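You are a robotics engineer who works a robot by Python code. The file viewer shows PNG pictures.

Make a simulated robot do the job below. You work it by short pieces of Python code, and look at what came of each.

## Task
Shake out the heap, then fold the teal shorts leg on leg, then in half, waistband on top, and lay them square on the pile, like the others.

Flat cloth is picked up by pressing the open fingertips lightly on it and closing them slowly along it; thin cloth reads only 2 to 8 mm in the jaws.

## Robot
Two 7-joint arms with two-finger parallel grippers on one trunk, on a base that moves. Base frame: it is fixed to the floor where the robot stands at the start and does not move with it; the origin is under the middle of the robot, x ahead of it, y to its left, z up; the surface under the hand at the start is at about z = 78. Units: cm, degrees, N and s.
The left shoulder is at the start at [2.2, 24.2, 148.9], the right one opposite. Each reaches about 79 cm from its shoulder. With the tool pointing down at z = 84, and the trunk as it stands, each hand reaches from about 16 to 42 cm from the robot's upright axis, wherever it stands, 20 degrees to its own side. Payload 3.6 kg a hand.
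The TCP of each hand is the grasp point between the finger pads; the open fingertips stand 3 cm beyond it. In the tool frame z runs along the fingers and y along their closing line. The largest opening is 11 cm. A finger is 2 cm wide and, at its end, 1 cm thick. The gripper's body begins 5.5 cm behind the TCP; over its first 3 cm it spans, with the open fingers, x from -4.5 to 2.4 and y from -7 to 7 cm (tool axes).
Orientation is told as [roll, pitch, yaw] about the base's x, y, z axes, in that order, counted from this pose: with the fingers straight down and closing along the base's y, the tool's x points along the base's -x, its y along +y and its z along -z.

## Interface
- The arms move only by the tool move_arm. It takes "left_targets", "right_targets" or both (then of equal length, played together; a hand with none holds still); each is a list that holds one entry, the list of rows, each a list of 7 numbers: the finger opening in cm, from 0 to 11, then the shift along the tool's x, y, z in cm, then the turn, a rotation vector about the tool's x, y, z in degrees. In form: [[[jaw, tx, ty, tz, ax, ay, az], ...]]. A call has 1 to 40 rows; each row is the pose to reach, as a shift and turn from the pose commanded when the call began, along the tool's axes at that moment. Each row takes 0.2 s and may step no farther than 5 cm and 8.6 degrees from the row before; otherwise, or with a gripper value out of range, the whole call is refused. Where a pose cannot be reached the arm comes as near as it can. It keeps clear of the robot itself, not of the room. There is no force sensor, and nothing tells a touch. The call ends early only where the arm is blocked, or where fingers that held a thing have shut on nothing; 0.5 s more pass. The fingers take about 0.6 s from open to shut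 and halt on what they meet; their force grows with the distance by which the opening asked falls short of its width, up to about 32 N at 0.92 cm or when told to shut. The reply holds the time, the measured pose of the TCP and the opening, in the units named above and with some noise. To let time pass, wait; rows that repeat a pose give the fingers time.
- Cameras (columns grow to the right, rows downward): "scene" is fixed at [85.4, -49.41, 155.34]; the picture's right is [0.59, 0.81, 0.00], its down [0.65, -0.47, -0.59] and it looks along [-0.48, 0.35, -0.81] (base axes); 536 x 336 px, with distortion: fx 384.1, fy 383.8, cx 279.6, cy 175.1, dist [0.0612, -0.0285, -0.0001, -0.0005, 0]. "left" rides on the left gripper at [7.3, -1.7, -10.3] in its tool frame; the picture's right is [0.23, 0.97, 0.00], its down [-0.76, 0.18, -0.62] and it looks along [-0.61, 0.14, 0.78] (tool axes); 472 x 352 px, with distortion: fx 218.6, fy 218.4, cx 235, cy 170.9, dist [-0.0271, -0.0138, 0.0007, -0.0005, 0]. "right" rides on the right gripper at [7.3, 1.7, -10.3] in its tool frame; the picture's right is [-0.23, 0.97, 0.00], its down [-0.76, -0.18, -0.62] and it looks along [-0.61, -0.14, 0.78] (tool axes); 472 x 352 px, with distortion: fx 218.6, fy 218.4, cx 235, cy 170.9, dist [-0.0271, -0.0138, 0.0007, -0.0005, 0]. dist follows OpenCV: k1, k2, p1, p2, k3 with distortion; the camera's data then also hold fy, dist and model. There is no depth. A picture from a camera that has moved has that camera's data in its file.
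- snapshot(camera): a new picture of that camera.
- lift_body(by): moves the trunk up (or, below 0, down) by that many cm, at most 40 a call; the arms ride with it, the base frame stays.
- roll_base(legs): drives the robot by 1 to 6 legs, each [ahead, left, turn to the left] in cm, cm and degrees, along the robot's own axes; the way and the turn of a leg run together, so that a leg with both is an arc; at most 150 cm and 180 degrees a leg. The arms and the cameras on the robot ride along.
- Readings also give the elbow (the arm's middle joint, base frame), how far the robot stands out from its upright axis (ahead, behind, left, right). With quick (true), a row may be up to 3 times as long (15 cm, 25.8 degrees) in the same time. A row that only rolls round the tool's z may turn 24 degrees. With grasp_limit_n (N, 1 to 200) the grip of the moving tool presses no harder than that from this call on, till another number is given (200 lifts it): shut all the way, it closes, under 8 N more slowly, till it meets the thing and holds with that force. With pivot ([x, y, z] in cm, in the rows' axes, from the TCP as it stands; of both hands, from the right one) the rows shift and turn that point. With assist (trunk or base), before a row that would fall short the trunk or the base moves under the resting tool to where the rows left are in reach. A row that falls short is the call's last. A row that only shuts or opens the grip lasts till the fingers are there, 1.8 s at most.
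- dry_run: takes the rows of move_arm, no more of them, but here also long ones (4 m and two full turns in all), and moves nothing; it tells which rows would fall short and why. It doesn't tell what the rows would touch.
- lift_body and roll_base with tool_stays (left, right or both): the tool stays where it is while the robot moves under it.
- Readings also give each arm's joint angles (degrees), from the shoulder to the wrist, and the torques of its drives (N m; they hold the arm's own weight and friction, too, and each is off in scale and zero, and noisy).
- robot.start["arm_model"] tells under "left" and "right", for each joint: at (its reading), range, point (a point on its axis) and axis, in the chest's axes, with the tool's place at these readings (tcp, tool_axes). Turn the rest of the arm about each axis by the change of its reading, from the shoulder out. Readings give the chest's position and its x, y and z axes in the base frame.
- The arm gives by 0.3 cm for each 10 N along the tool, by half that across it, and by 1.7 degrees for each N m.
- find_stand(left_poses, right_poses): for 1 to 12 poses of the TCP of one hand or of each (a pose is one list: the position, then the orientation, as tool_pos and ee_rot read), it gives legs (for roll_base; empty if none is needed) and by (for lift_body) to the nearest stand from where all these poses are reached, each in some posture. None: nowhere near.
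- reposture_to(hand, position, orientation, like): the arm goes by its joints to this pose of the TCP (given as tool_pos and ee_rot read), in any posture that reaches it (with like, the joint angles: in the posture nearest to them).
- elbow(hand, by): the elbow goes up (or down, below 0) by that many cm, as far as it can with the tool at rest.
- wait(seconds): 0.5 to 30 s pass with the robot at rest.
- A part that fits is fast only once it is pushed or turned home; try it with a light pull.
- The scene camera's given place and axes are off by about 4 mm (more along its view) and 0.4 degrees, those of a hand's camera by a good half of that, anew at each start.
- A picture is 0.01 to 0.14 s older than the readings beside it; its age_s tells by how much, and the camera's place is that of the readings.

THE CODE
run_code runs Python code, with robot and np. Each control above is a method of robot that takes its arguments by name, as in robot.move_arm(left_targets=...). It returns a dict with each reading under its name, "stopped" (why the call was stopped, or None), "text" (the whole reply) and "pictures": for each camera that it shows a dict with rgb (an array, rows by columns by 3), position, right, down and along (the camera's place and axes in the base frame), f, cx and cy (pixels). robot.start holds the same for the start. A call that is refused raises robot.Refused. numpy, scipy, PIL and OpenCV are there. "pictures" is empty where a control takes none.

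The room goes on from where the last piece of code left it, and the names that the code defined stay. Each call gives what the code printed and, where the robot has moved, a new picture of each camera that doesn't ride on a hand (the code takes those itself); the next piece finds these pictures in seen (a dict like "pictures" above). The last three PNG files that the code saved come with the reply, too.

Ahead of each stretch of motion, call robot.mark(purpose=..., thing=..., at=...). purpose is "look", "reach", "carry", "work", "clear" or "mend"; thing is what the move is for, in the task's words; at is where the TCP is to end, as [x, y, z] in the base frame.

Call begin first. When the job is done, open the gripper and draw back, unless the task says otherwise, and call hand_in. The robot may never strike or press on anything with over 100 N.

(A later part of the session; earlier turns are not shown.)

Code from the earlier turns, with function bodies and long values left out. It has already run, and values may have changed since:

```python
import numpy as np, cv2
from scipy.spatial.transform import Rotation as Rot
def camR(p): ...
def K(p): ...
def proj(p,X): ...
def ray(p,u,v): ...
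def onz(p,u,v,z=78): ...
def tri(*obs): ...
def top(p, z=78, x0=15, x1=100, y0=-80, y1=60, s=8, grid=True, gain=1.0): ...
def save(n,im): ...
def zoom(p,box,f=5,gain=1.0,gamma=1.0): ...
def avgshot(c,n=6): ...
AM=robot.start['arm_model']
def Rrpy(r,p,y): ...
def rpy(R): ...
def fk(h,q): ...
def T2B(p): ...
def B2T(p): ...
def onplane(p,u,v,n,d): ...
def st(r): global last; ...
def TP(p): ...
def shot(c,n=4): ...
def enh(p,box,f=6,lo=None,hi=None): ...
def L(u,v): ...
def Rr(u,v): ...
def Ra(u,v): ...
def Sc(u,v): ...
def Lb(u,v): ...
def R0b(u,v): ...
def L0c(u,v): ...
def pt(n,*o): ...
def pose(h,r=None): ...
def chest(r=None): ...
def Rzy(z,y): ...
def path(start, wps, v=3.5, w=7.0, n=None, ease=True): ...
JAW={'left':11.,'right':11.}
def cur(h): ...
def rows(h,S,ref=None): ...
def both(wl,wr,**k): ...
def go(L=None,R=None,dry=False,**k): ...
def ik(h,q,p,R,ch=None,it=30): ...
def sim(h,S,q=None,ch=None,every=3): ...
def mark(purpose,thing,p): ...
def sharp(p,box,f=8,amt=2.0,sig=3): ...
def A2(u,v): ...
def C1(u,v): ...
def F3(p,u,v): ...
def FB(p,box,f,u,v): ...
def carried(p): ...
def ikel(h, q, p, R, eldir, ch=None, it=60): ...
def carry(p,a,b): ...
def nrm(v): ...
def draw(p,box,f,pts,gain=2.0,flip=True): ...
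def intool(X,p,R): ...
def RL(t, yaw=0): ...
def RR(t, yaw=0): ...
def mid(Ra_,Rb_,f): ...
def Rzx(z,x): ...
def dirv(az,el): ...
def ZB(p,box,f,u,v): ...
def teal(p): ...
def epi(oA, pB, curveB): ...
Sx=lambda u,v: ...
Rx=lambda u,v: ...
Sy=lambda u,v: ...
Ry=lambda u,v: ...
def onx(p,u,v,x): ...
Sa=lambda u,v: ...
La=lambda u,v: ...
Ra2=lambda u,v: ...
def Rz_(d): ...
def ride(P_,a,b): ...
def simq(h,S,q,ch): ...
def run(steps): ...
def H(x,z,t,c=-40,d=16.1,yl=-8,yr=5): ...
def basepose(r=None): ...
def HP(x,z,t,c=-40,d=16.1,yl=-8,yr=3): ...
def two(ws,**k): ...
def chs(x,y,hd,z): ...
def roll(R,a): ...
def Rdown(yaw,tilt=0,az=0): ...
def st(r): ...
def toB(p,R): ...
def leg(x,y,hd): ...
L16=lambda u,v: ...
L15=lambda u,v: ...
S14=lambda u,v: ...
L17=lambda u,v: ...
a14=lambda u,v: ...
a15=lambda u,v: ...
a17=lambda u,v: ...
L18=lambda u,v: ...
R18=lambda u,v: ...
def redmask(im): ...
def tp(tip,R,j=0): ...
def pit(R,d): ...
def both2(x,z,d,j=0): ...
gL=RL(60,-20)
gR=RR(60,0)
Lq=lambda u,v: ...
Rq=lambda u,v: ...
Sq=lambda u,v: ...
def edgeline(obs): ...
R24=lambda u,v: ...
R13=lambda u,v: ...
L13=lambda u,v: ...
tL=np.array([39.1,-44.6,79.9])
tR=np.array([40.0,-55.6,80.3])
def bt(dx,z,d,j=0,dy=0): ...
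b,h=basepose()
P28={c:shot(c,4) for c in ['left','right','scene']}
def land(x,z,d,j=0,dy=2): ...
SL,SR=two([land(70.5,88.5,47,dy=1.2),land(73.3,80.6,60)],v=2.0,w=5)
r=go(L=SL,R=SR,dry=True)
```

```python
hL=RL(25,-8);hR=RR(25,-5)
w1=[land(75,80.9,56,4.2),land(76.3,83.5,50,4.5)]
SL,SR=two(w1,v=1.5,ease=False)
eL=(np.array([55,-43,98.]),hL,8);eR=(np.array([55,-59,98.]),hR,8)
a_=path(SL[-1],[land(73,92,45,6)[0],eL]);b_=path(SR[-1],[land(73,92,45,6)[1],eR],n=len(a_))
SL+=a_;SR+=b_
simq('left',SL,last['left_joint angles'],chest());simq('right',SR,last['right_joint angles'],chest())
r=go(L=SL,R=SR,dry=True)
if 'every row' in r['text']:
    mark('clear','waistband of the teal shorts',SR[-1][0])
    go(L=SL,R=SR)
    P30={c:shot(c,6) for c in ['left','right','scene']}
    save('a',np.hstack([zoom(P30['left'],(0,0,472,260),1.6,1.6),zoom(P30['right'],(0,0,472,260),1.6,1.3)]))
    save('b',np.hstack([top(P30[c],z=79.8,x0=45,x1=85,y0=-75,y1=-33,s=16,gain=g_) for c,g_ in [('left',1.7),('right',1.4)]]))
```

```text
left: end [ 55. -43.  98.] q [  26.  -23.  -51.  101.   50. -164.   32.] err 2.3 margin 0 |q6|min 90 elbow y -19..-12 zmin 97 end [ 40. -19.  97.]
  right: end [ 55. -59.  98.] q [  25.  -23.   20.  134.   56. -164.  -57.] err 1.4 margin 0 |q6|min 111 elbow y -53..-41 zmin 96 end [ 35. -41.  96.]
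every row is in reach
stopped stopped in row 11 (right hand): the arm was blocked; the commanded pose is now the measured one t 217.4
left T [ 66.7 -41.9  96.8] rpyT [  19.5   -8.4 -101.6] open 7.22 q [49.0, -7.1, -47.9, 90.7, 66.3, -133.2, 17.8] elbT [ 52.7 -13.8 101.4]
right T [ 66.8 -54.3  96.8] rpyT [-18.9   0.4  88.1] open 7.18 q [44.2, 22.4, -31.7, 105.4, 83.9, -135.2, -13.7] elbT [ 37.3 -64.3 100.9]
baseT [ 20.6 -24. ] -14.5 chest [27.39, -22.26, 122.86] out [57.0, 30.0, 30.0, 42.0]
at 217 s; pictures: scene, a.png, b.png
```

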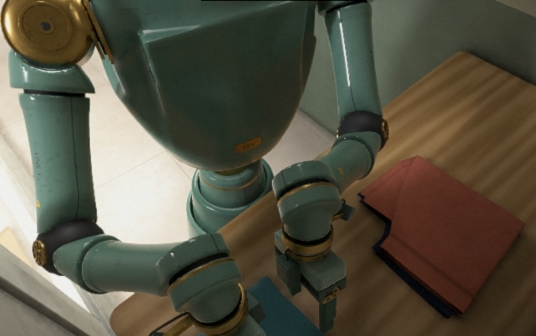

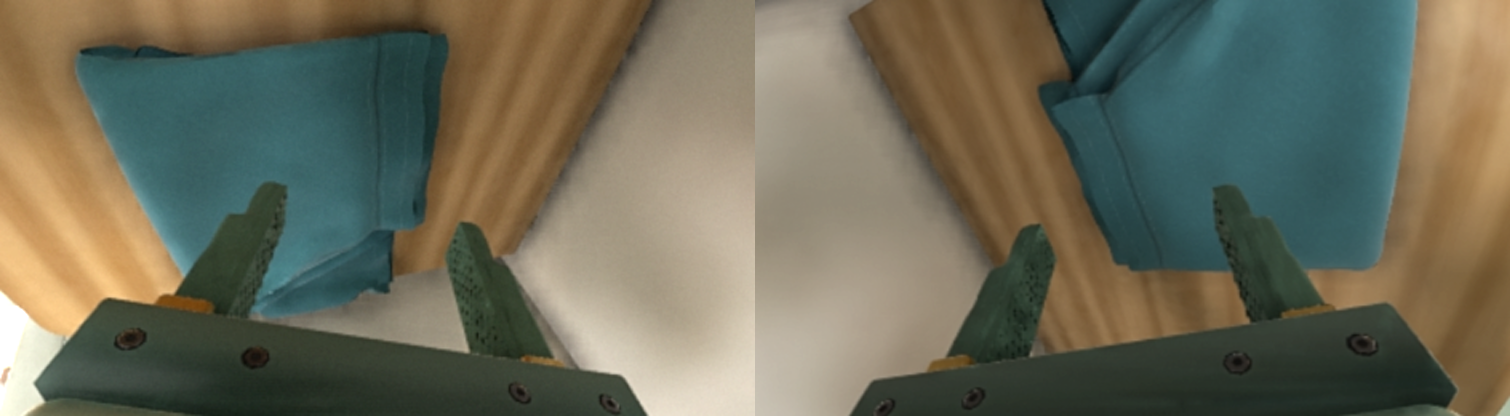

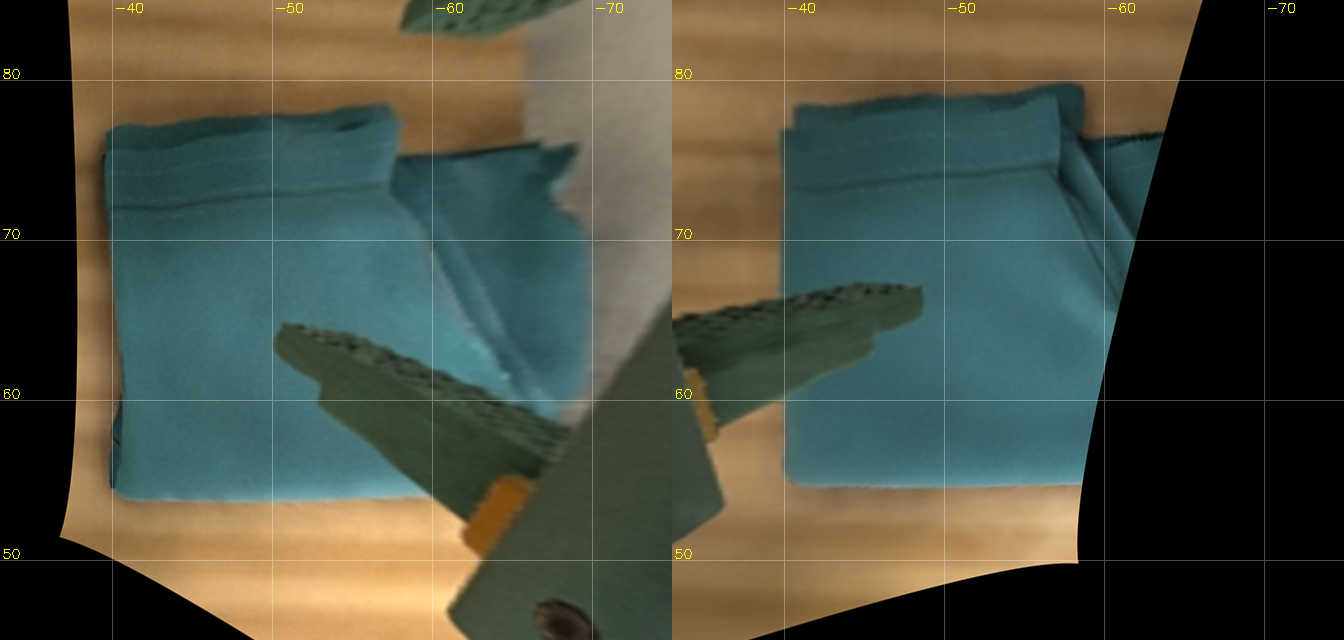

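```python
print(last['text'])
JAW.update(left=7.2,right=7.2)
hL=RL(10,0);hR=RR(10,0)
pL=tp((56,-45.5,86.5),hL,7);pR=tp((56.8,-62,86.5),hR,7)
for ed in [(0,0,-1),(0,.2,-1),(0,-.2,-1)]:
    qR,e_,el=ikel('right',[30,5,0,110,50,-120,-50],pR[0],pR[1],ed);print(ed,np.round(qR),round(e_,2),np.round(el))
qR,e_,el=ikel('right',[30,5,0,110,50,-120,-50],pR[0],pR[1],(0,0,-1))
q0=np.array(last['right_joint angles']);c,C=chest()
for f in np.linspace(0,1,6):
    x,R,pts,_=fk('right',q0*(1-f)+qR*f);print(np.round(c+C@x),np.round(c+C@pts[3],1))
```

```text
clock: 217.4
left_tool_pos: [70.93, -34.29, 96.79]
left_ee_rot: [19.5, -8.4, -95.3]
left_opening: 7.22
left_joint angles: [49.0, -7.1, -47.9, 90.7, 66.3, -133.2, 17.8]
left_joint torques: [12.72, -5.85, 3.67, 5.97, -0.08, -0.09, 0.1]
left_elbow: [53.89, -7.89, 101.4]
right_tool_pos: [72.33, -46.66, 96.83]
right_ee_rot: [-18.9, 0.4, 94.4]
right_opening: 7.18
right_joint angles: [44.2, 22.4, -31.7, 105.4, 83.9, -135.2, -13.7]
right_joint torques: [19.41, 2.98, 3.31, 3.67, -0.03, -0.09, 0.03]
right_elbow: [44.11, -59.79, 100.89]
left joints allow a turn about the tool's z of: [200.0, -60.0]
right joints allow a turn about the tool's z of: [210.0, -160.0]
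trunk travel left (down, up): [-34.2, 42.1]
robot x, y, heading: [23.15, -21.56, -8.2]
stands out: [57.0, 30.0, 30.0, 42.0]
chest position: [27.39, -22.26, 122.86]
chest axes: [[0.9834, -0.1421, -0.1128], [0.1428, 0.9898, -0.0017], [0.1119, -0.0144, 0.9936]]
stopped in row 11 (right hand): the arm was blocked; the commanded pose is now the measured one
(0, 0, -1) [  20.    2.    7.  114.   77. -163.  -36.] 0.01 [ 30. -53.  93.]
(0, 0.2, -1) [  22.   -7.   14.  114.   66. -162.  -48.] 0.0 [ 32. -49.  93.]
(0, -0.2, -1) [  19.   11.    0.  114.   83. -157.  -31.] 0.0 [ 28. -57.  94.]
[ 67. -54.  97.] [ 37.3 -64.2 101. ]
[ 66. -55.  97.] [ 36.4 -62.   99. ]
[ 65. -56.  96.] [ 35.1 -59.8  97.2]
[ 63. -58.  94.] [ 33.7 -57.5  95.5]
[ 60. -60.  92.] [ 32.  -55.2  94.2]
[ 56. -62.  89.] [ 30.  -52.8  93.1]
at 217 s; pictures: none, as the robot has not moved
```

```python
def geo(h,P_,ch):
    c,C=ch;sh=c+C@np.array(AM[h]['point'][1]);wr=P_[0]-19*P_[1][:,2];u=wr-sh;D=np.linalg.norm(u);u=u/D
    a=(31.33**2-28.95**2+D*D)/(2*D);rad=np.sqrt(max(31.33**2-a*a,0))
    dn=nrm(np.array([0,0,-1.])+u*u[2]);E=sh+a*u+rad*dn
    bend=np.degrees(np.arccos(np.clip(nrm(wr-E)@P_[1][:,2],-1,1)))
    ctr=sh+a*u;ymin=ctr[1]-rad*np.sqrt(1-u[1]**2);ymax=ctr[1]+rad*np.sqrt(1-u[1]**2)
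    return D,bend,ymin,ymax
def fin(y,z,t,j=0,xl=78.8,xr=61.8): return tp((xl,y,z),RL(t,-90),j),tp((xr,y,z),RR(t,-90),j)
res=[]
for x in (23,25):
  for y in range(-4,24,2):
    for hd in range(-45,1,5):
      for z in (118,123,128):
        ch=chs(x,y,hd,z);G=[geo(h,P_,ch) for F in (fin(-19,101,35),fin(4,82,30)) for h,P_ in zip(['left','right'],F)]
        res.append((max(g_[0] for g_ in G),x,y,hd,z,[int(g_[0]) for g_ in G],[int(g_[1]) for g_ in G],int(max(G[0][3],G[2][3]))))
for r_ in sorted(res)[:12]: print(r_)
print()
for B in [(20,-16,-35,123),(20,-14,-35,123),(18,-16,-30,123),(16,-18,-25,123),(20,-12,-40,123),(14,-20,-20,123)]:
    ch=chs(*B);print(B,[np.round(geo(h,P_,ch)).tolist() for h,P_ in [('left',tp((56,-45.5,79),hL)),('right',tp((56.8,-62,79),hR)),('right',pR),('right',tp((70,-60,102),RR(50,0)))]])
```

```text
(np.float64(52.99009552715926), 25, 14, -30, 118, [52, 43, 43, 52], [93, 129, 98, 114], 41)
(np.float64(53.30293449311176), 25, 8, -20, 118, [53, 40, 45, 53], [95, 137, 99, 117], 40)
(np.float64(53.464846500920814), 25, 20, -40, 118, [53, 47, 42, 53], [92, 119, 97, 108], 42)
(np.float64(53.52712305319703), 25, 16, -35, 118, [52, 45, 42, 53], [94, 125, 98, 111], 42)
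(np.float64(53.60046465754385), 25, 10, -25, 118, [52, 42, 44, 53], [96, 133, 99, 115], 41)
(np.float64(53.67718863294153), 25, 12, -25, 118, [53, 42, 44, 52], [93, 132, 98, 116], 41)
(np.float64(53.728000945802485), 25, 18, -35, 118, [53, 45, 43, 52], [91, 124, 97, 111], 42)
(np.float64(53.95932875906191), 25, 12, -30, 118, [51, 44, 42, 53], [97, 130, 100, 113], 41)
(np.float64(53.963325159673104), 25, 6, -15, 118, [53, 39, 46, 53], [94, 140, 99, 119], 39)
(np.float64(54.147314181992286), 25, 18, -40, 118, [51, 47, 41, 54], [95, 121, 99, 108], 42)
(np.float64(54.23056931812395), 25, 2, -10, 118, [53, 38, 47, 54], [96, 143, 100, 119], 37)
(np.float64(54.29482300253074), 25, 22, -45, 118, [52, 50, 41, 54], [93, 115, 97, 105], 43)

(20, -16, -35, 123) [[53.0, 92.0, -31.0, -17.0], [53.0, 86.0, -64.0, -38.0], [50.0, 99.0, -66.0, -36.0], [48.0, 75.0, -67.0, -34.0]]
(20, -14, -35, 123) [[55.0, 89.0, -29.0, -17.0], [54.0, 85.0, -62.0, -38.0], [51.0, 98.0, -64.0, -36.0], [49.0, 75.0, -65.0, -34.0]]
(18, -16, -30, 123) [[55.0, 87.0, -29.0, -17.0], [53.0, 87.0, -65.0, -38.0], [50.0, 99.0, -66.0, -36.0], [48.0, 75.0, -67.0, -34.0]]
(16, -18, -25, 123) [[56.0, 85.0, -29.0, -17.0], [52.0, 88.0, -67.0, -38.0], [49.0, 101.0, -69.0, -37.0], [46.0, 76.0, -69.0, -34.0]]
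(20, -12, -40, 123) [[55.0, 89.0, -28.0, -17.0], [57.0, 79.0, -57.0, -40.0], [54.0, 92.0, -60.0, -38.0], [52.0, 70.0, -61.0, -34.0]]
(14, -20, -20, 123) [[57.0, 82.0, -29.0, -18.0], [51.0, 89.0, -69.0, -38.0], [48.0, 102.0, -71.0, -37.0], [45.0, 77.0, -71.0, -34.0]]
at 217 s; pictures: none, as the robot has not moved
```

```python
b,h=basepose()
l1=leg(b[0],b[1]+5,h)
th=-38-h;d=Rz_(-h-th/2)[:2,:2]@(np.array([21,-14])-(b+[0,5]))/np.sinc(th/360)
mark('mend','right elbow off the wall, on the way to the fold edge',(51.3,-60.2,96.8))
r=robot.roll_base(legs=[l1,[float(d[0]),float(d[1]),float(th)]]);st(r)
P31={c:shot(c,6) for c in ['left','right','scene']}
SL,SR=both([pL],[pR])
simq('left',SL,last['left_joint angles'],chest());simq('right',SR,last['right_joint angles'],chest())
r=go(L=SL,R=SR,dry=True)
save('b',np.hstack([top(P31[c],z=79.5,x0=45,x1=85,y0=-75,y1=-33,s=16,gain=g_) for c,g_ in [('left',1.7),('right',1.4)]]))
```

```text
stopped None t 219.7
left T [ 56.  -49.   96.7] rpyT [  19.4   -8.1 -125.2] open 7.22 q [49.1, -7.2, -47.9, 90.4, 66.3, -133.4, 17.8] elbT [ 54.4 -17.6 101.4]
right T [ 51.1 -60.5  96.8] rpyT [-19.    0.3  64.4] open 7.18 q [44.3, 22.4, -31.6, 105.4, 83.9, -135.1, -13.8] elbT [ 20.1 -57.7 100.9]
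baseT [ 20.8 -14.6] -38.0 chest [25.98, -14.12, 122.87] out [58.0, 33.0, 30.0, 42.0]
  left: end [ 55. -46.  89.] q [  41.  -14.  -42.   79.   63. -147.   51.] err 0.0 margin 9 |q6|min 135 elbow y -18..-18 zmin 99 end [ 49. -18.  99.]
  right: end [ 56. -62.  89.] q [  50.   14.  -34.   76.   76. -119.  -58.] err 0.0 margin 31 |q6|min 119 elbow y -57..-56 zmin 101 end [ 25. -56. 102.]
every row is in reach
at 220 s; pictures: scene, b.png
```

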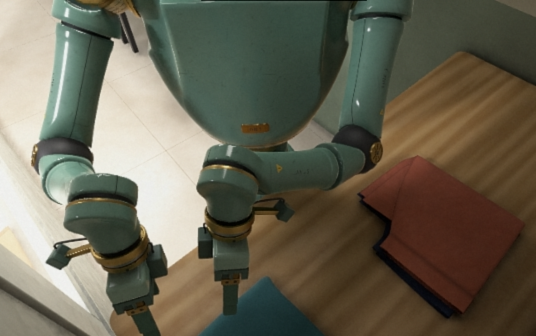

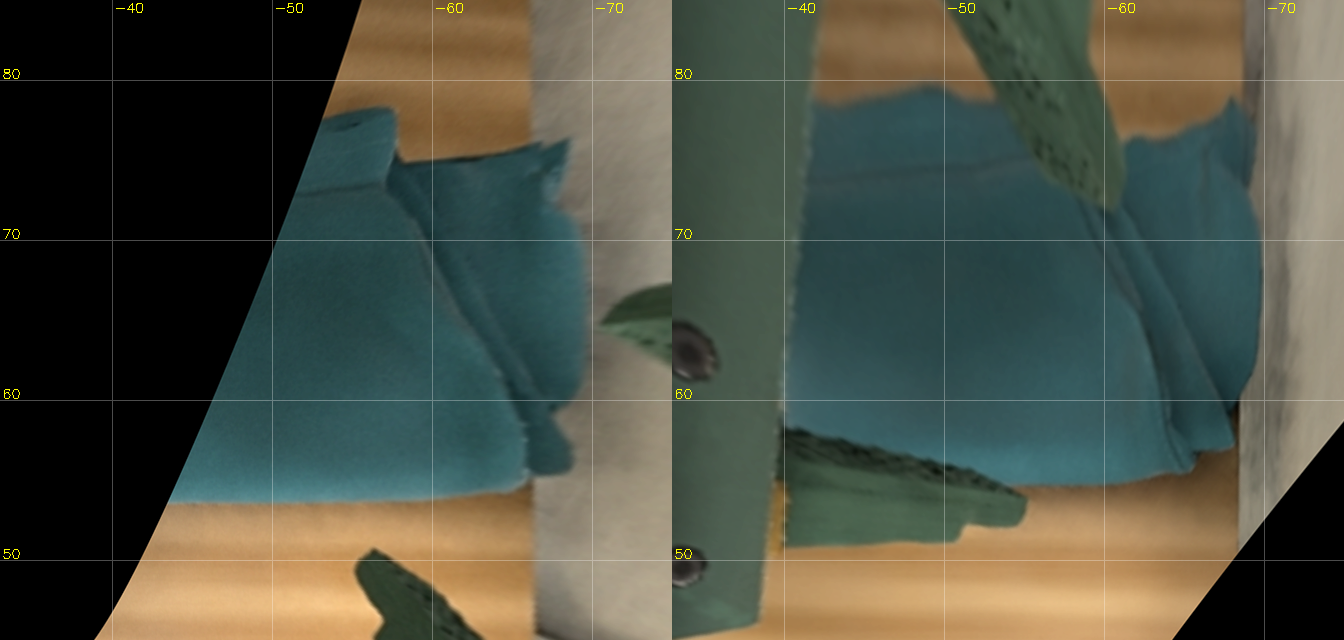

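```python
import inspect
P40={c:shot(c,40) for c in ['scene','left','right']}
```

```text
at 220 s; pictures: none, as the robot has not moved
```

```python
save('a',zoom(P40['scene'],(0,0,536,336),2,1.0))
save('b',np.hstack([zoom(P40['left'],(0,0,472,352),2,1.3),zoom(P40['right'],(0,0,472,352),2,1.3)]))
save('c',top(P40['scene'],79.5,35,100,-80,25,10,gain=1.2))
print(cur('left')[0],cur('right')[0],chest(),basepose())
print(last.keys())
```

```text
[ 56.02761124 -49.03427147  96.74      ] [ 51.09052342 -60.49169543  96.82      ] (array([ 24.27365715, -16.88562609, 122.87      ]), array([[ 0.78136935,  0.61773249,  0.08896851],
       [-0.61374949,  0.78646304, -0.06988494],
       [-0.1132    ,  0.        ,  0.9936    ]])) (array([ 20.79345985, -14.59992559]), -38.0)
dict_keys(['stopped', 'text', 'clock', 'left_tool_pos', 'left_ee_rot', 'left_opening', 'left_joint angles', 'left_joint torques', 'left_elbow', 'right_tool_pos', 'right_ee_rot', 'right_opening', 'right_joint angles', 'right_joint torques', 'right_elbow', 'trunk travel left (down, up)', 'robot x, y, heading', 'stands out', 'chest position', 'chest axes', 'pictures'])
at 220 s; pictures: a.png, b.png, c.png
```

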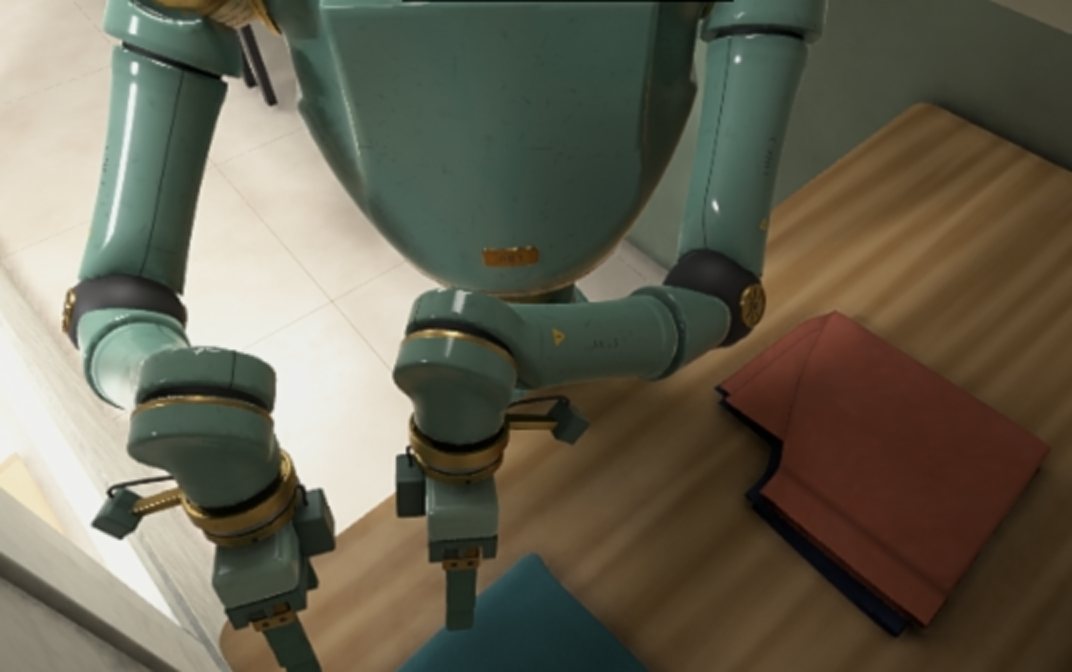

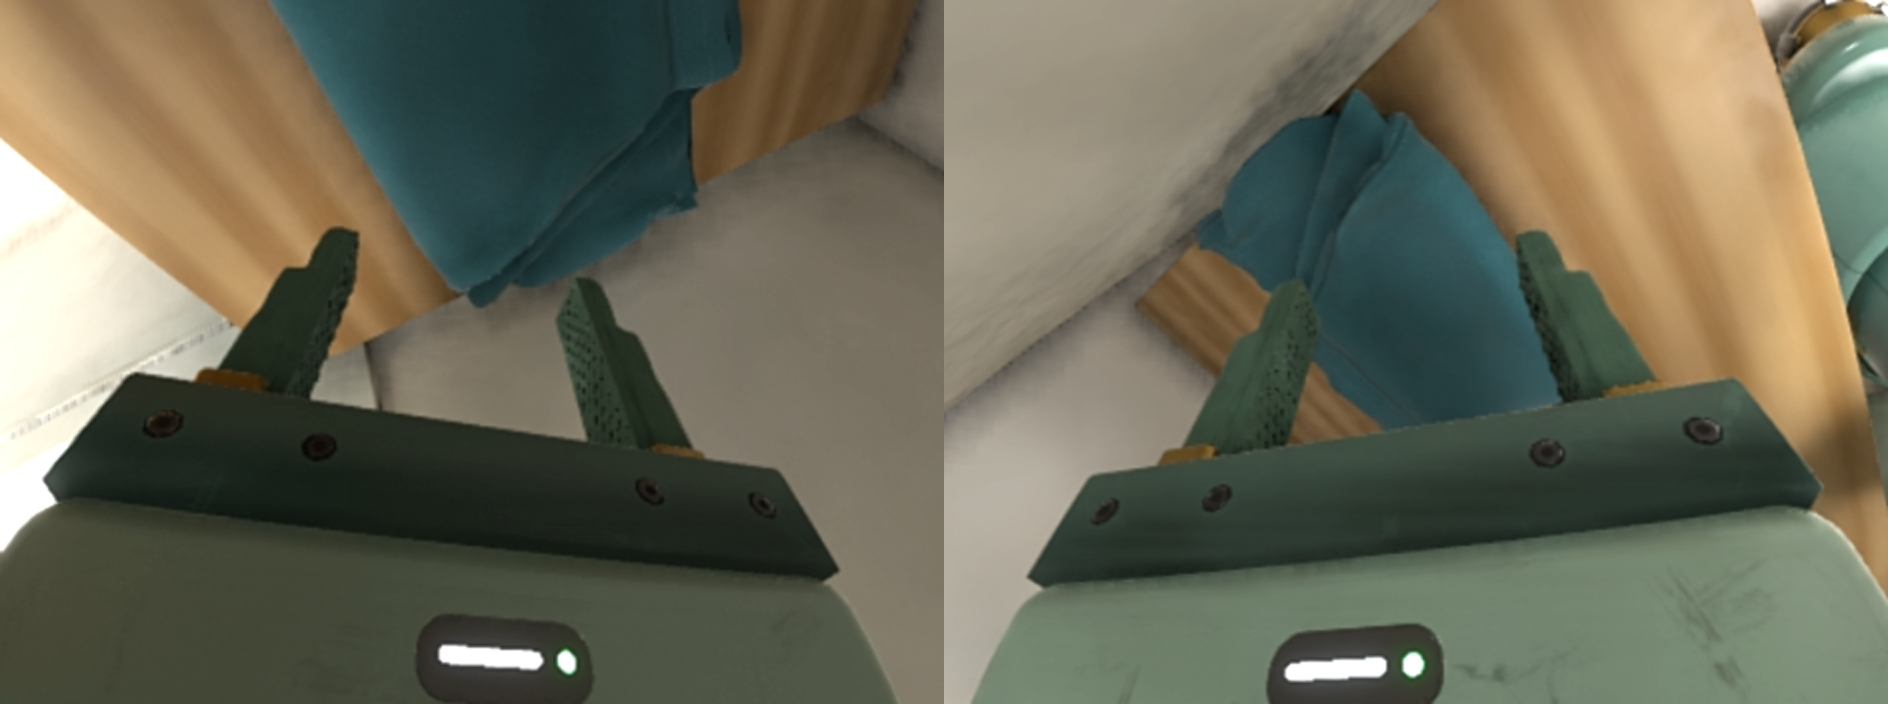

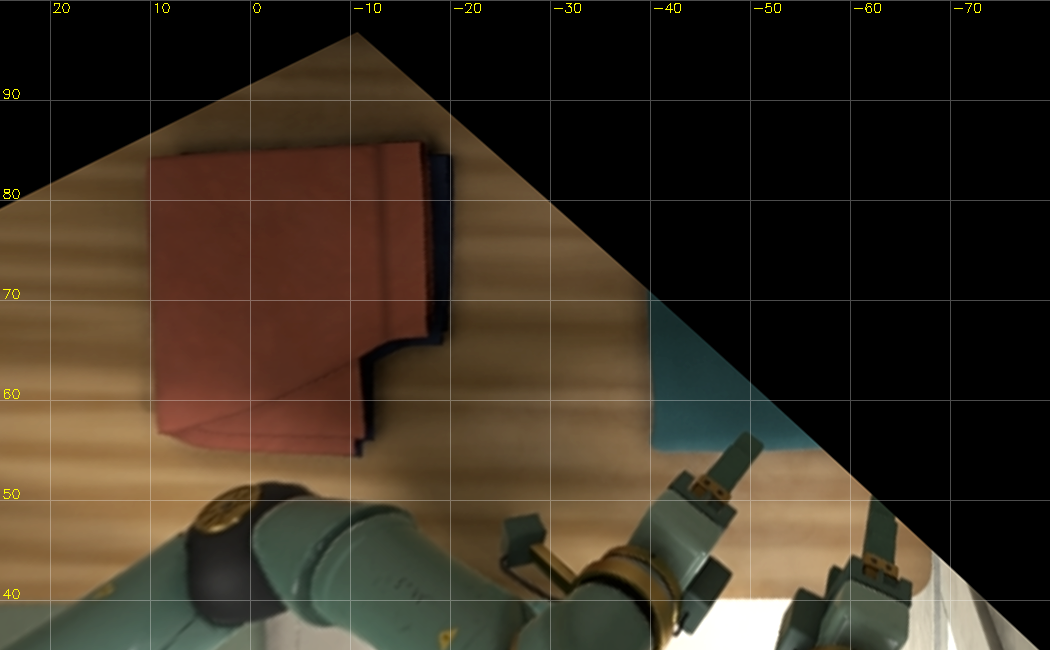

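```python
pl,pr,ps=P40['left'],P40['right'],P40['scene']
# room corner: vertical line seen in both hand cameras
def hray(p,u,v):
    d=ray(p,u,v);return p['position'][:2],d[:2]/np.linalg.norm(d[:2]),d
for a in [(430,60),(465,82)]:
  for b in [(5,202),(100,135)]:
    o1,d1,_=hray(pl,*a);o2,d2,_=hray(pr,*b)
    t=np.linalg.solve(np.c_[d1,-d2],o2-o1);print(a,b,np.round(o1+t[0]*d1,1))
print(pl['position'],pr['position'])
p,R=pose('right');print(R.round(2))
pts=[(pr['position'],(255,0,0))]+[(p+R@np.array([x,1.7,-10.3]),(0,255,0)) for x in (8.3,9.3,10.3)]+[(p+R@np.array([x,1.7,-13]),(0,0,255)) for x in (7.3,8.3,9.3,10.3)]
im1=draw(ps,(20,200,160,320),6,pts,1.3,False)
p,R=pose('left')
pts=[(pl['position'],(255,0,0))]+[(p+R@np.array([x,-1.7,-10.3]),(0,255,0)) for x in (8.3,9.3,10.3)]+[(p+R@np.array([x,-1.7,-13]),(0,0,255)) for x in (7.3,8.3,9.3,10.3)]
im2=draw(ps,(190,160,330,280),6,pts,1.3,False)
save('a',np.hstack([im1,im2]))
save('b',zoom(pl,(150,0,472,200),4,1.5))
save('c',zoom(pr,(0,0,330,230),4,1.5))
```

```text
(430, 60) (5, 202) [ 97.1 -71.9]
(430, 60) (100, 135) [ 96.2 -71.1]
(465, 82) (5, 202) [ 97.1 -71.9]
(465, 82) (100, 135) [ 96.2 -71.1]
[ 56.96488678 -39.17759787 104.8       ] [ 43.45845637 -65.01149106 106.07      ]
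[[-0.43 -0.85  0.29]
 [-0.9   0.41 -0.15]
 [ 0.01 -0.33 -0.95]]
at 220 s; pictures: a.png, b.png, c.png
```

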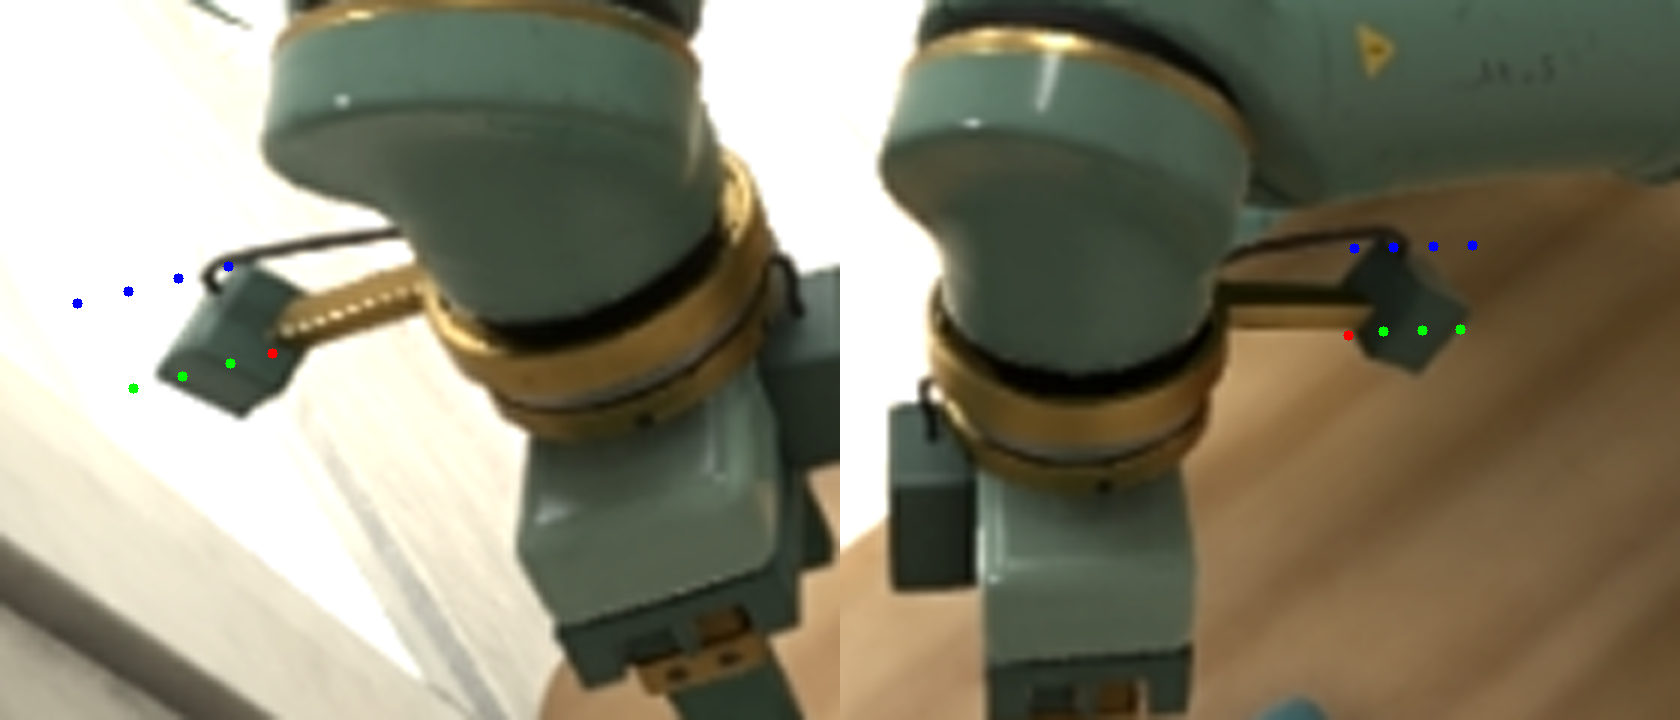

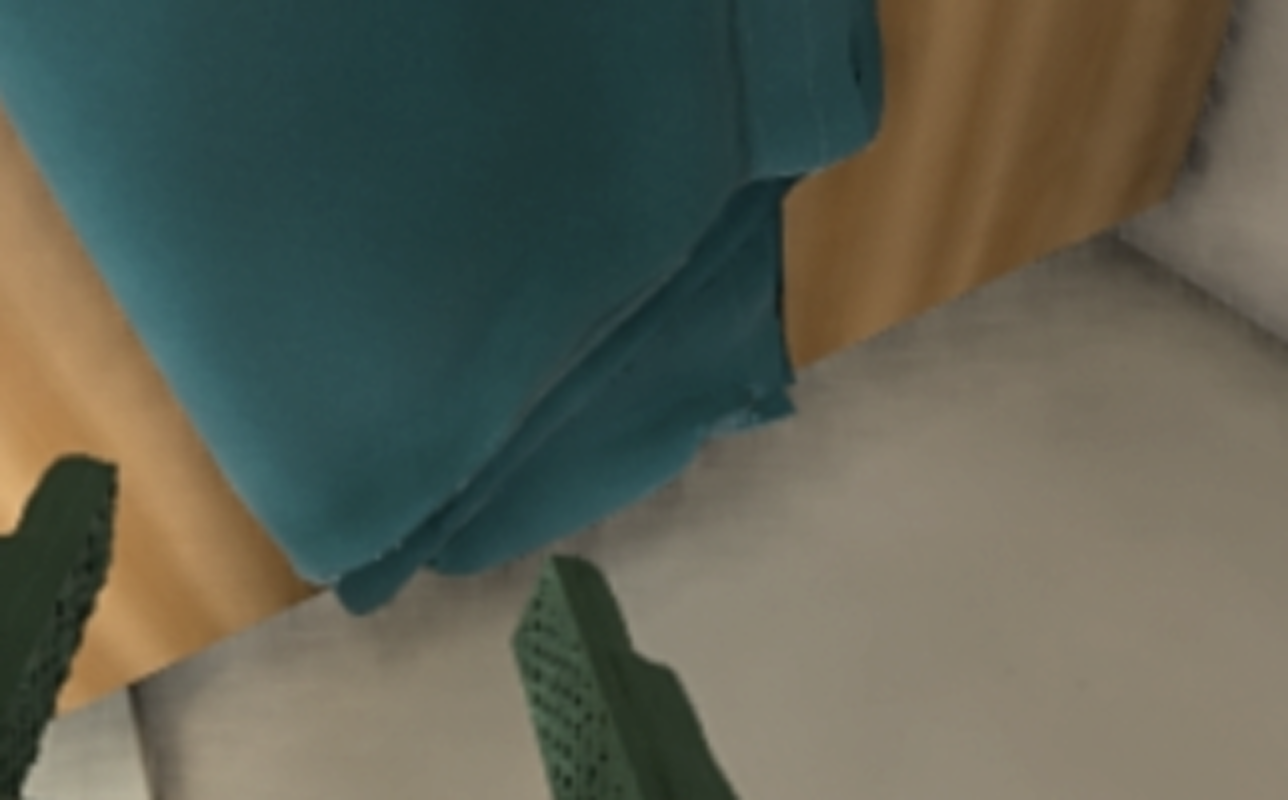

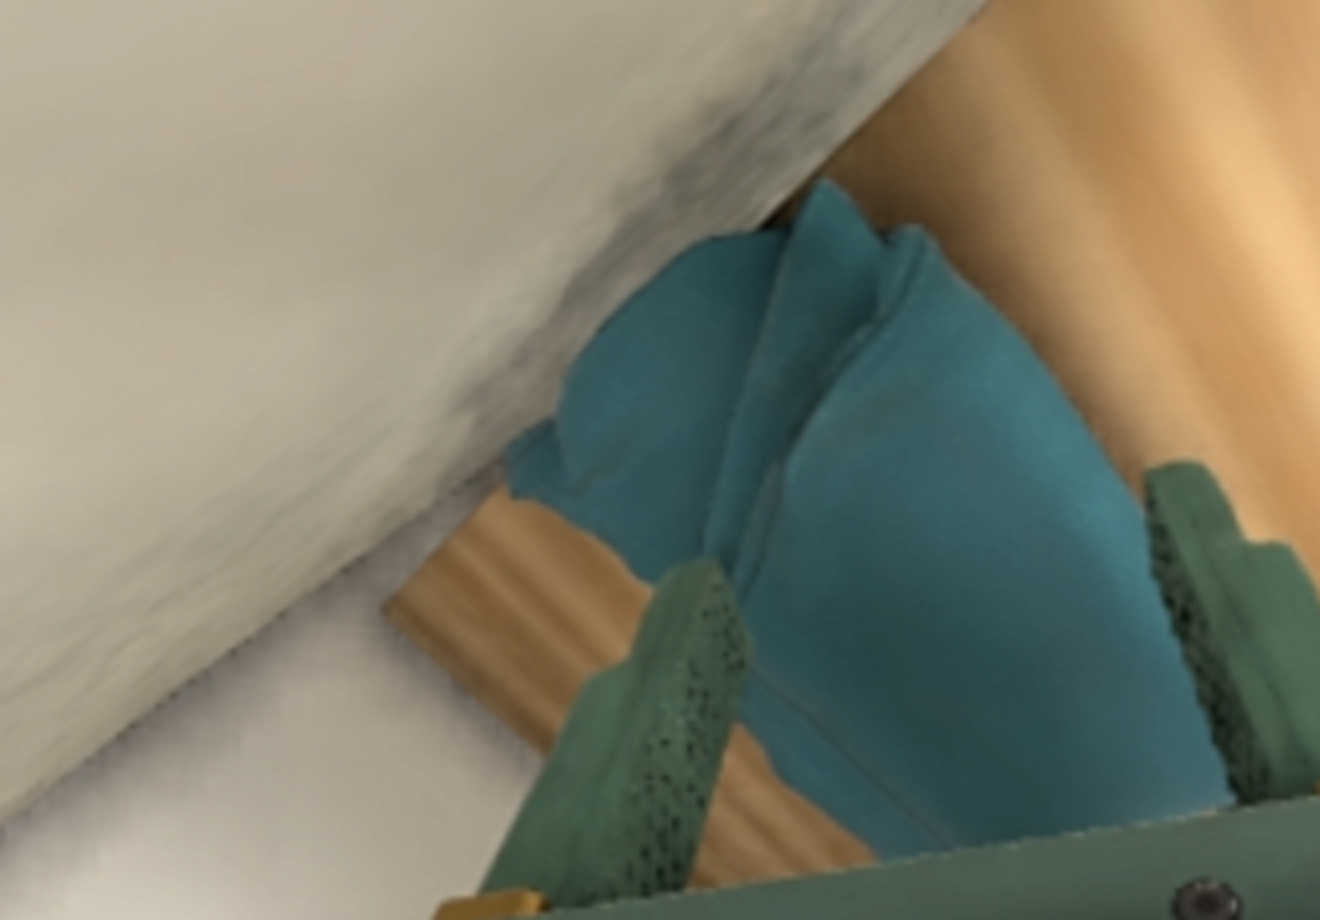

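```python
def Rx_(a): return Rot.from_euler('x',a,degrees=True).as_matrix()
def clr(S,h):
    sy=1.7 if h=='right' else -1.7
    P=np.array([[10.3,sy+1.5,-10.8],[10.3,sy-1.5,-10.8],[8.7,sy,-13.2],[2.4,7,-5.5],[2.4,-7,-5.5],[5,0,-19],[5,0,-25]])
    return min((p+P@R.T)[:,1].min() for p,R,j in S)
GL=Rx_(-4)@RL(10,0);GR=Rx_(-6)@RR(10,0)
pL=tp((56,-44.3,85.5),GL,7.2);pR=tp((56.8,-60.0,86),GR,7.2)
SL,SR=both([pL],[pR])
print(len(SL),clr(SR,'right'),clr([cur('right')],'right'))
go(SL,SR,dry=True)
ch=chest()
qL=simq('left',SL,np.array(last['left_joint angles']),ch);qR=simq('right',SR,np.array(last['right_joint angles']),ch)
print(AM['right']['range'])
print(last['left_elbow'],B2T(last['right_elbow']))
```

```text
7 -68.89801146086737 -68.13155048944307
every row is in reach
  left: end [ 55. -44.  88.] q [  37.  -10.  -43.   86.   61. -142.   49.] err 0.0 margin 13 |q6|min 134 elbow y -17..-16 zmin 98 end [ 50. -16.  98.]
  right: end [ 56. -60.  89.] q [  48.   14.  -39.   82.   71. -120.  -53.] err 0.0 margin 30 |q6|min 120 elbow y -57..-55 zmin 101 end [ 25. -55. 101.]
[[-66.0, 170.0], [-23.0, 147.0], [-147.0, 147.0], [2.0, 144.0], [-164.0, 164.0], [-164.0, 164.0], [-172.0, 172.0]]
[56.0, -11.49, 101.39] [ 20.08487298 -57.65216368 100.91      ]
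at 220 s; pictures: scene
```

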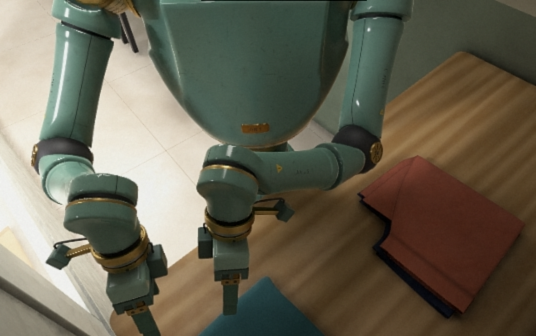

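```python
gL=tp((57,-44.3,78.5),GL,0);gR=tp((57.8,-60.0,79),GR,0)
def pair(cx,cy,z,t,yaw,lean=0,j=0,d=15.7):
    u=Rz_(yaw)@np.array([0,1,0.]);c=np.array([cx,cy,z],float)
    return tp(c+u*d/2,Rz_(yaw)@Rx_(-lean)@RL(t,0),j),tp(c-u*d/2,Rz_(yaw)@Rx_(-lean)@RR(t,0),j)
def mv(*ps): return ('m',[p[0] for p in ps],[p[1] for p in ps])
Q,Pz,ch=run([('m',[pL],[pR]),('m',[gL],[gR]),mv(pair(60,-51.5,90,25,0,4),pair(66,-49,104,45,0,2))])
for b in [(25,17,-38,122),(25,12,-38,122),(24,20,-40,120)]:
    print('----',b)
    run([('m',[pL],[pR]),('m',[gL],[gR]),mv(pair(60,-51.5,90,25,0,4),pair(66,-49,104,45,0,2)),('base',b),mv(pair(71,-18,105,42,-45),pair(71.8,-19,103,35,-90)),mv(pair(71.8,-10,92,33,-90),pair(71.8,4,82,30,-90))])
```

```text
move
  left: end [ 55. -44.  88.] q [  37.  -10.  -43.   86.   61. -142.   49.] err 0.0 margin 13 |q6|min 134 elbow y -17..-16 zmin 98 end [ 50. -16.  98.]
  right: end [ 56. -60.  89.] q [  48.   14.  -39.   82.   71. -120.  -53.] err 0.0 margin 30 |q6|min 120 elbow y -57..-55 zmin 101 end [ 25. -55. 101.]
move
  left: end [ 56. -44.  81.] q [  39.   -5.  -51.   76.   52. -119.   39.] err 0.0 margin 15 |q6|min 119 elbow y -15..-14 zmin 98 end [ 52. -14.  98.]
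  right: end [ 57. -60.  82.] q [  47.   11.  -42.   69.   60. -102.  -64.] err 0.0 margin 34 |q6|min 102 elbow y -55..-54 zmin 100 end [ 25. -54. 100.]
move
  left: end [ 64. -41. 106.] q [  41.  -18.  -36.  101.   32. -164.   36.] err 0.0 margin 0 |q6|min 122 elbow y -19..-14 zmin 98 end [ 48. -19. 100.]
  right: end [ 64. -57. 106.] q [  53.   13.  -31.   97.   67. -101.  -57.] err 0.0 margin 35 |q6|min 101 elbow y -56..-54 zmin 100 end [ 26. -56. 103.]
---- (25, 17, -38, 122)
move
  left: end [ 55. -44.  88.] q [  37.  -10.  -43.   86.   61. -142.   49.] err 0.0 margin 13 |q6|min 134 elbow y -17..-16 zmin 98 end [ 50. -16.  98.]
  right: end [ 56. -60.  89.] q [  48.   14.  -39.   82.   71. -120.  -53.] err 0.0 margin 30 |q6|min 120 elbow y -57..-55 zmin 101 end [ 25. -55. 101.]
move
  left: end [ 56. -44.  81.] q [  39.   -5.  -51.   76.   52. -119.   39.] err 0.0 margin 15 |q6|min 119 elbow y -15..-14 zmin 98 end [ 52. -14.  98.]
  right: end [ 57. -60.  82.] q [  47.   11.  -42.   69.   60. -102.  -64.] err 0.0 margin 34 |q6|min 102 elbow y -55..-54 zmin 100 end [ 25. -54. 100.]
move
  left: end [ 64. -41. 106.] q [  41.  -18.  -36.  101.   32. -164.   36.] err 0.0 margin 0 |q6|min 122 elbow y -19..-14 zmin 98 end [ 48. -19. 100.]
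  right: end [ 64. -57. 106.] q [  53.   13.  -31.   97.   67. -101.  -57.] err 0.0 margin 35 |q6|min 101 elbow y -56..-54 zmin 100 end [ 26. -56. 103.]
base (25, 17, -38, 122) [array([ 68., -10., 106.]), array([ 68., -25., 106.])]
move
  left: end [ 80. -17. 105.] q [  67.    9.  -34.   69.   83. -103.  -76.] err 0.0 margin 1 |q6|min 103 elbow y 12..22 zmin 99 end [ 69.  18. 109.]
  right: end [ 64. -17. 105.] q [  47.  -23.  -20.   83.   25. -164.   44.] err 7.9 margin 0 |q6|min 103 elbow y -25..-8 zmin 101 end [ 39.  -8. 102.]
move
  left: end [80.  6. 85.] q [ 26.  36. -25.  96.  81. -87. -94.] err 0.0 margin 33 |q6|min 87 elbow y 19..39 zmin 99 end [64. 39. 99.]
  right: end [64.  5. 85.] q [  55.  -23.  -87.   50.   76. -134.   91.] err 8.5 margin 0 |q6|min 134 elbow y -7..-5 zmin 100 end [ 40.  -7. 104.]
---- (25, 12, -38, 122)
move
  left: end [ 55. -44.  88.] q [  37.  -10.  -43.   86.   61. -142.   49.] err 0.0 margin 13 |q6|min 134 elbow y -17..-16 zmin 98 end [ 50. -16.  98.]
  right: end [ 56. -60.  89.] q [  48.   14.  -39.   82.   71. -120.  -53.] err 0.0 margin 30 |q6|min 120 elbow y -57..-55 zmin 101 end [ 25. -55. 101.]
move
  left: end [ 56. -44.  81.] q [  39.   -5.  -51.   76.   52. -119.   39.] err 0.0 margin 15 |q6|min 119 elbow y -15..-14 zmin 98 end [ 52. -14.  98.]
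  right: end [ 57. -60.  82.] q [  47.   11.  -42.   69.   60. -102.  -64.] err 0.0 margin 34 |q6|min 102 elbow y -55..-54 zmin 100 end [ 25. -54. 100.]
move
  left: end [ 64. -41. 106.] q [  41.  -18.  -36.  101.   32. -164.   36.] err 0.0 margin 0 |q6|min 122 elbow y -19..-14 zmin 98 end [ 48. -19. 100.]
  right: end [ 64. -57. 106.] q [  53.   13.  -31.   97.   67. -101.  -57.] err 0.0 margin 35 |q6|min 101 elbow y -56..-54 zmin 100 end [ 26. -56. 103.]
base (25, 12, -38, 122) [array([ 68., -15., 106.]), array([ 68., -30., 106.])]
move
  left: end [ 80. -17. 105.] q [  59.   12.  -26.   82.   86. -114.  -71.] err 0.0 margin 0 |q6|min 114 elbow y 8..20 zmin 99 end [ 68.  16. 106.]
  right: end [ 64. -17. 105.] q [  41.  -23.  -23.   85.   17. -164.   44.] err 13.6 margin 0 |q6|min 103 elbow y -29..-11 zmin 100 end [ 37. -12. 100.]
move
  left: end [80.  6. 85.] q [ 16.  34.  -9. 100.  83. -96. -99.] err 0.0 margin 36 |q6|min 96 elbow y 16..36 zmin 96 end [61. 36. 96.]
  right: end [64.  5. 85.] q [  54.  -23.  -90.   45.   79. -136.   95.] err 16.1 margin 0 |q6|min 136 elbow y -12..-9 zmin 98 end [ 40. -11. 103.]
---- (24, 20, -40, 120)
move
  left: end [ 55. -44.  88.] q [  37.  -10.  -43.   86.   61. -142.   49.] err 0.0 margin 13 |q6|min 134 elbow y -17..-16 zmin 98 end [ 50. -16.  98.]
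  right: end [ 56. -60.  89.] q [  48.   14.  -39.   82.   71. -120.  -53.] err 0.0 margin 30 |q6|min 120 elbow y -57..-55 zmin 101 end [ 25. -55. 101.]
move
  left: end [ 56. -44.  81.] q [  39.   -5.  -51.   76.   52. -119.   39.] err 0.0 margin 15 |q6|min 119 elbow y -15..-14 zmin 98 end [ 52. -14.  98.]
  right: end [ 57. -60.  82.] q [  47.   11.  -42.   69.   60. -102.  -64.] err 0.0 margin 34 |q6|min 102 elbow y -55..-54 zmin 100 end [ 25. -54. 100.]
move
  left: end [ 64. -41. 106.] q [  41.  -18.  -36.  101.   32. -164.   36.] err 0.0 margin 0 |q6|min 122 elbow y -19..-14 zmin 98 end [ 48. -19. 100.]
  right: end [ 64. -57. 106.] q [  53.   13.  -31.   97.   67. -101.  -57.] err 0.0 margin 35 |q6|min 101 elbow y -56..-54 zmin 100 end [ 26. -56. 103.]
base (24, 20, -40, 120) [array([ 66.,  -8., 104.]), array([ 65., -24., 104.])]
move
  left: end [ 80. -17. 105.] q [  72.    7.  -32.   62.   82. -103.  -77.] err 0.0 margin 1 |q6|min 103 elbow y 14..21 zmin 97 end [ 68.  18. 110.]
  right: end [ 64. -17. 105.] q [  54.  -23.  -19.   76.   31. -164.   45.] err 6.6 margin 0 |q6|min 103 elbow y -22..-7 zmin 101 end [ 39.  -7. 103.]
move
  left: end [80.  6. 85.] q [ 29.  35. -23.  95.  82. -91. -91.] err 0.0 margin 31 |q6|min 91 elbow y 18..39 zmin 97 end [65. 39. 97.]
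  right: end [64.  5. 85.] q [  59.  -23.  -86.   51.   78. -135.   88.] err 7.3 margin 0 |q6|min 135 elbow y -7..-4 zmin 100 end [ 40.  -5. 104.]
at 220 s; pictures: none, as the robot has not moved
```

```python
mark('reach','teal shorts, fold edge',pL[0])
r=go(SL,SR)
P41={c:shot(c,12) for c in ['scene','left','right']}
save('b',np.hstack([zoom(P41['left'],(0,0,472,352),2,1.4),zoom(P41['right'],(0,0,472,352),2,1.4)]))
print(last['stands out'])
```

```text
stopped None t 221.6
left T [ 55.5 -44.   88.5] rpyT [ 10.   -4.1 -89.9] open 7.22 q [36.7, -10.1, -42.6, 86.7, 59.9, -142.2, 48.4] elbT [ 49.6 -15.5  97.5]
right T [ 56.3 -59.6  89. ] rpyT [-9.9  6.  90.2] open 7.18 q [48.8, 14.3, -40.0, 81.7, 71.6, -119.5, -52.0] elbT [ 24.7 -55.6 101.5]
baseT [ 20.8 -14.6] -38.0 chest [25.94, -14.13, 122.87] out [60.0, 33.0, 30.0, 38.0]
[60.0, 33.0, 30.0, 38.0]
at 222 s; pictures: scene, b.png
```

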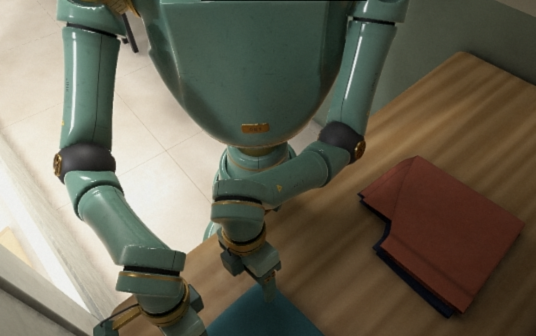

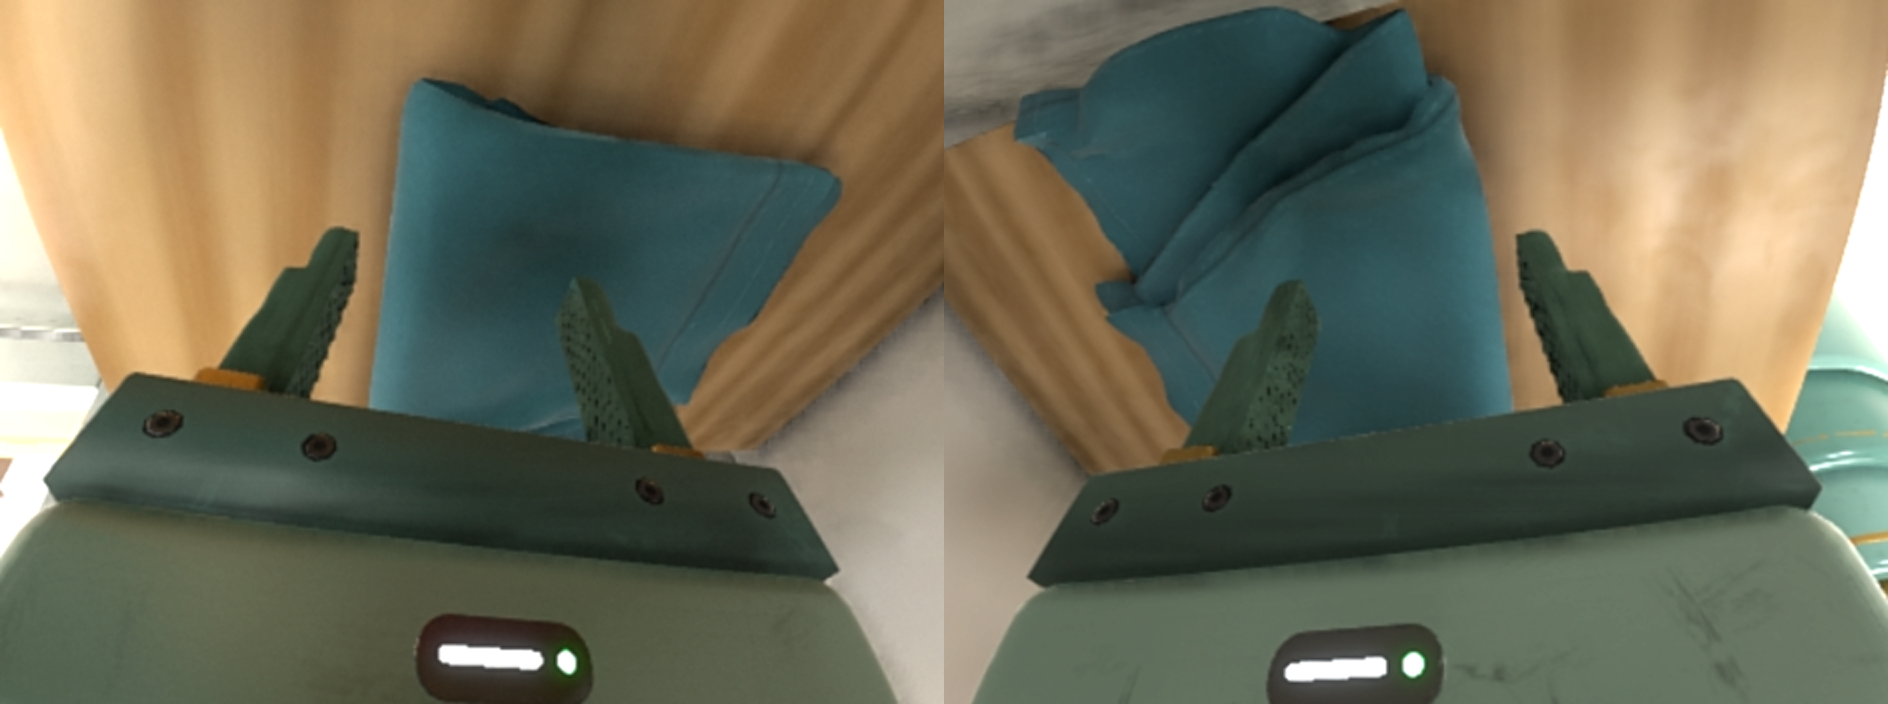

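```python
def planeh(pa,pb,x0,x1,y0,y1,zs=np.arange(76,82,.1),s=6,sig=6):
    out=[]
    for z in zs:
        a=top(pa,z,x0,x1,y0,y1,s,grid=False).astype(np.float32).sum(2);b=top(pb,z,x0,x1,y0,y1,s,grid=False).astype(np.float32).sum(2)
        f=lambda m:cv2.GaussianBlur(np.log(m+10),(0,0),1)-cv2.GaussianBlur(np.log(m+10),(0,0),sig)
        a=f(a)[4:-4,4:-4];b=f(b)[4:-4,4:-4];a-=a.mean();b-=b.mean()
        out.append((a*b).sum()/np.sqrt((a*a).sum()*(b*b).sum()))
    k=int(np.argmax(out));return round(float(zs[k]),2),round(float(out[k]),2)
for z in (77.7,):
    save('a',np.hstack([top(P41['left'],79.2,45,85,-72,-30,16,gain=1.6),top(P41['right'],79.7,45,85,-72,-30,16,gain=1.6)]))
    save('b',np.hstack([top(P40['left'],79.2,45,85,-72,-30,16,gain=1.6),top(P40['right'],79.7,45,85,-72,-30,16,gain=1.6)]))
save('c',np.vstack([zoom(P41['left'],(160,20,440,130),5,2.2),zoom(P41['right'],(20,0,300,170),5,1.8)]))
```

```text
at 222 s; pictures: a.png, b.png, c.png
```

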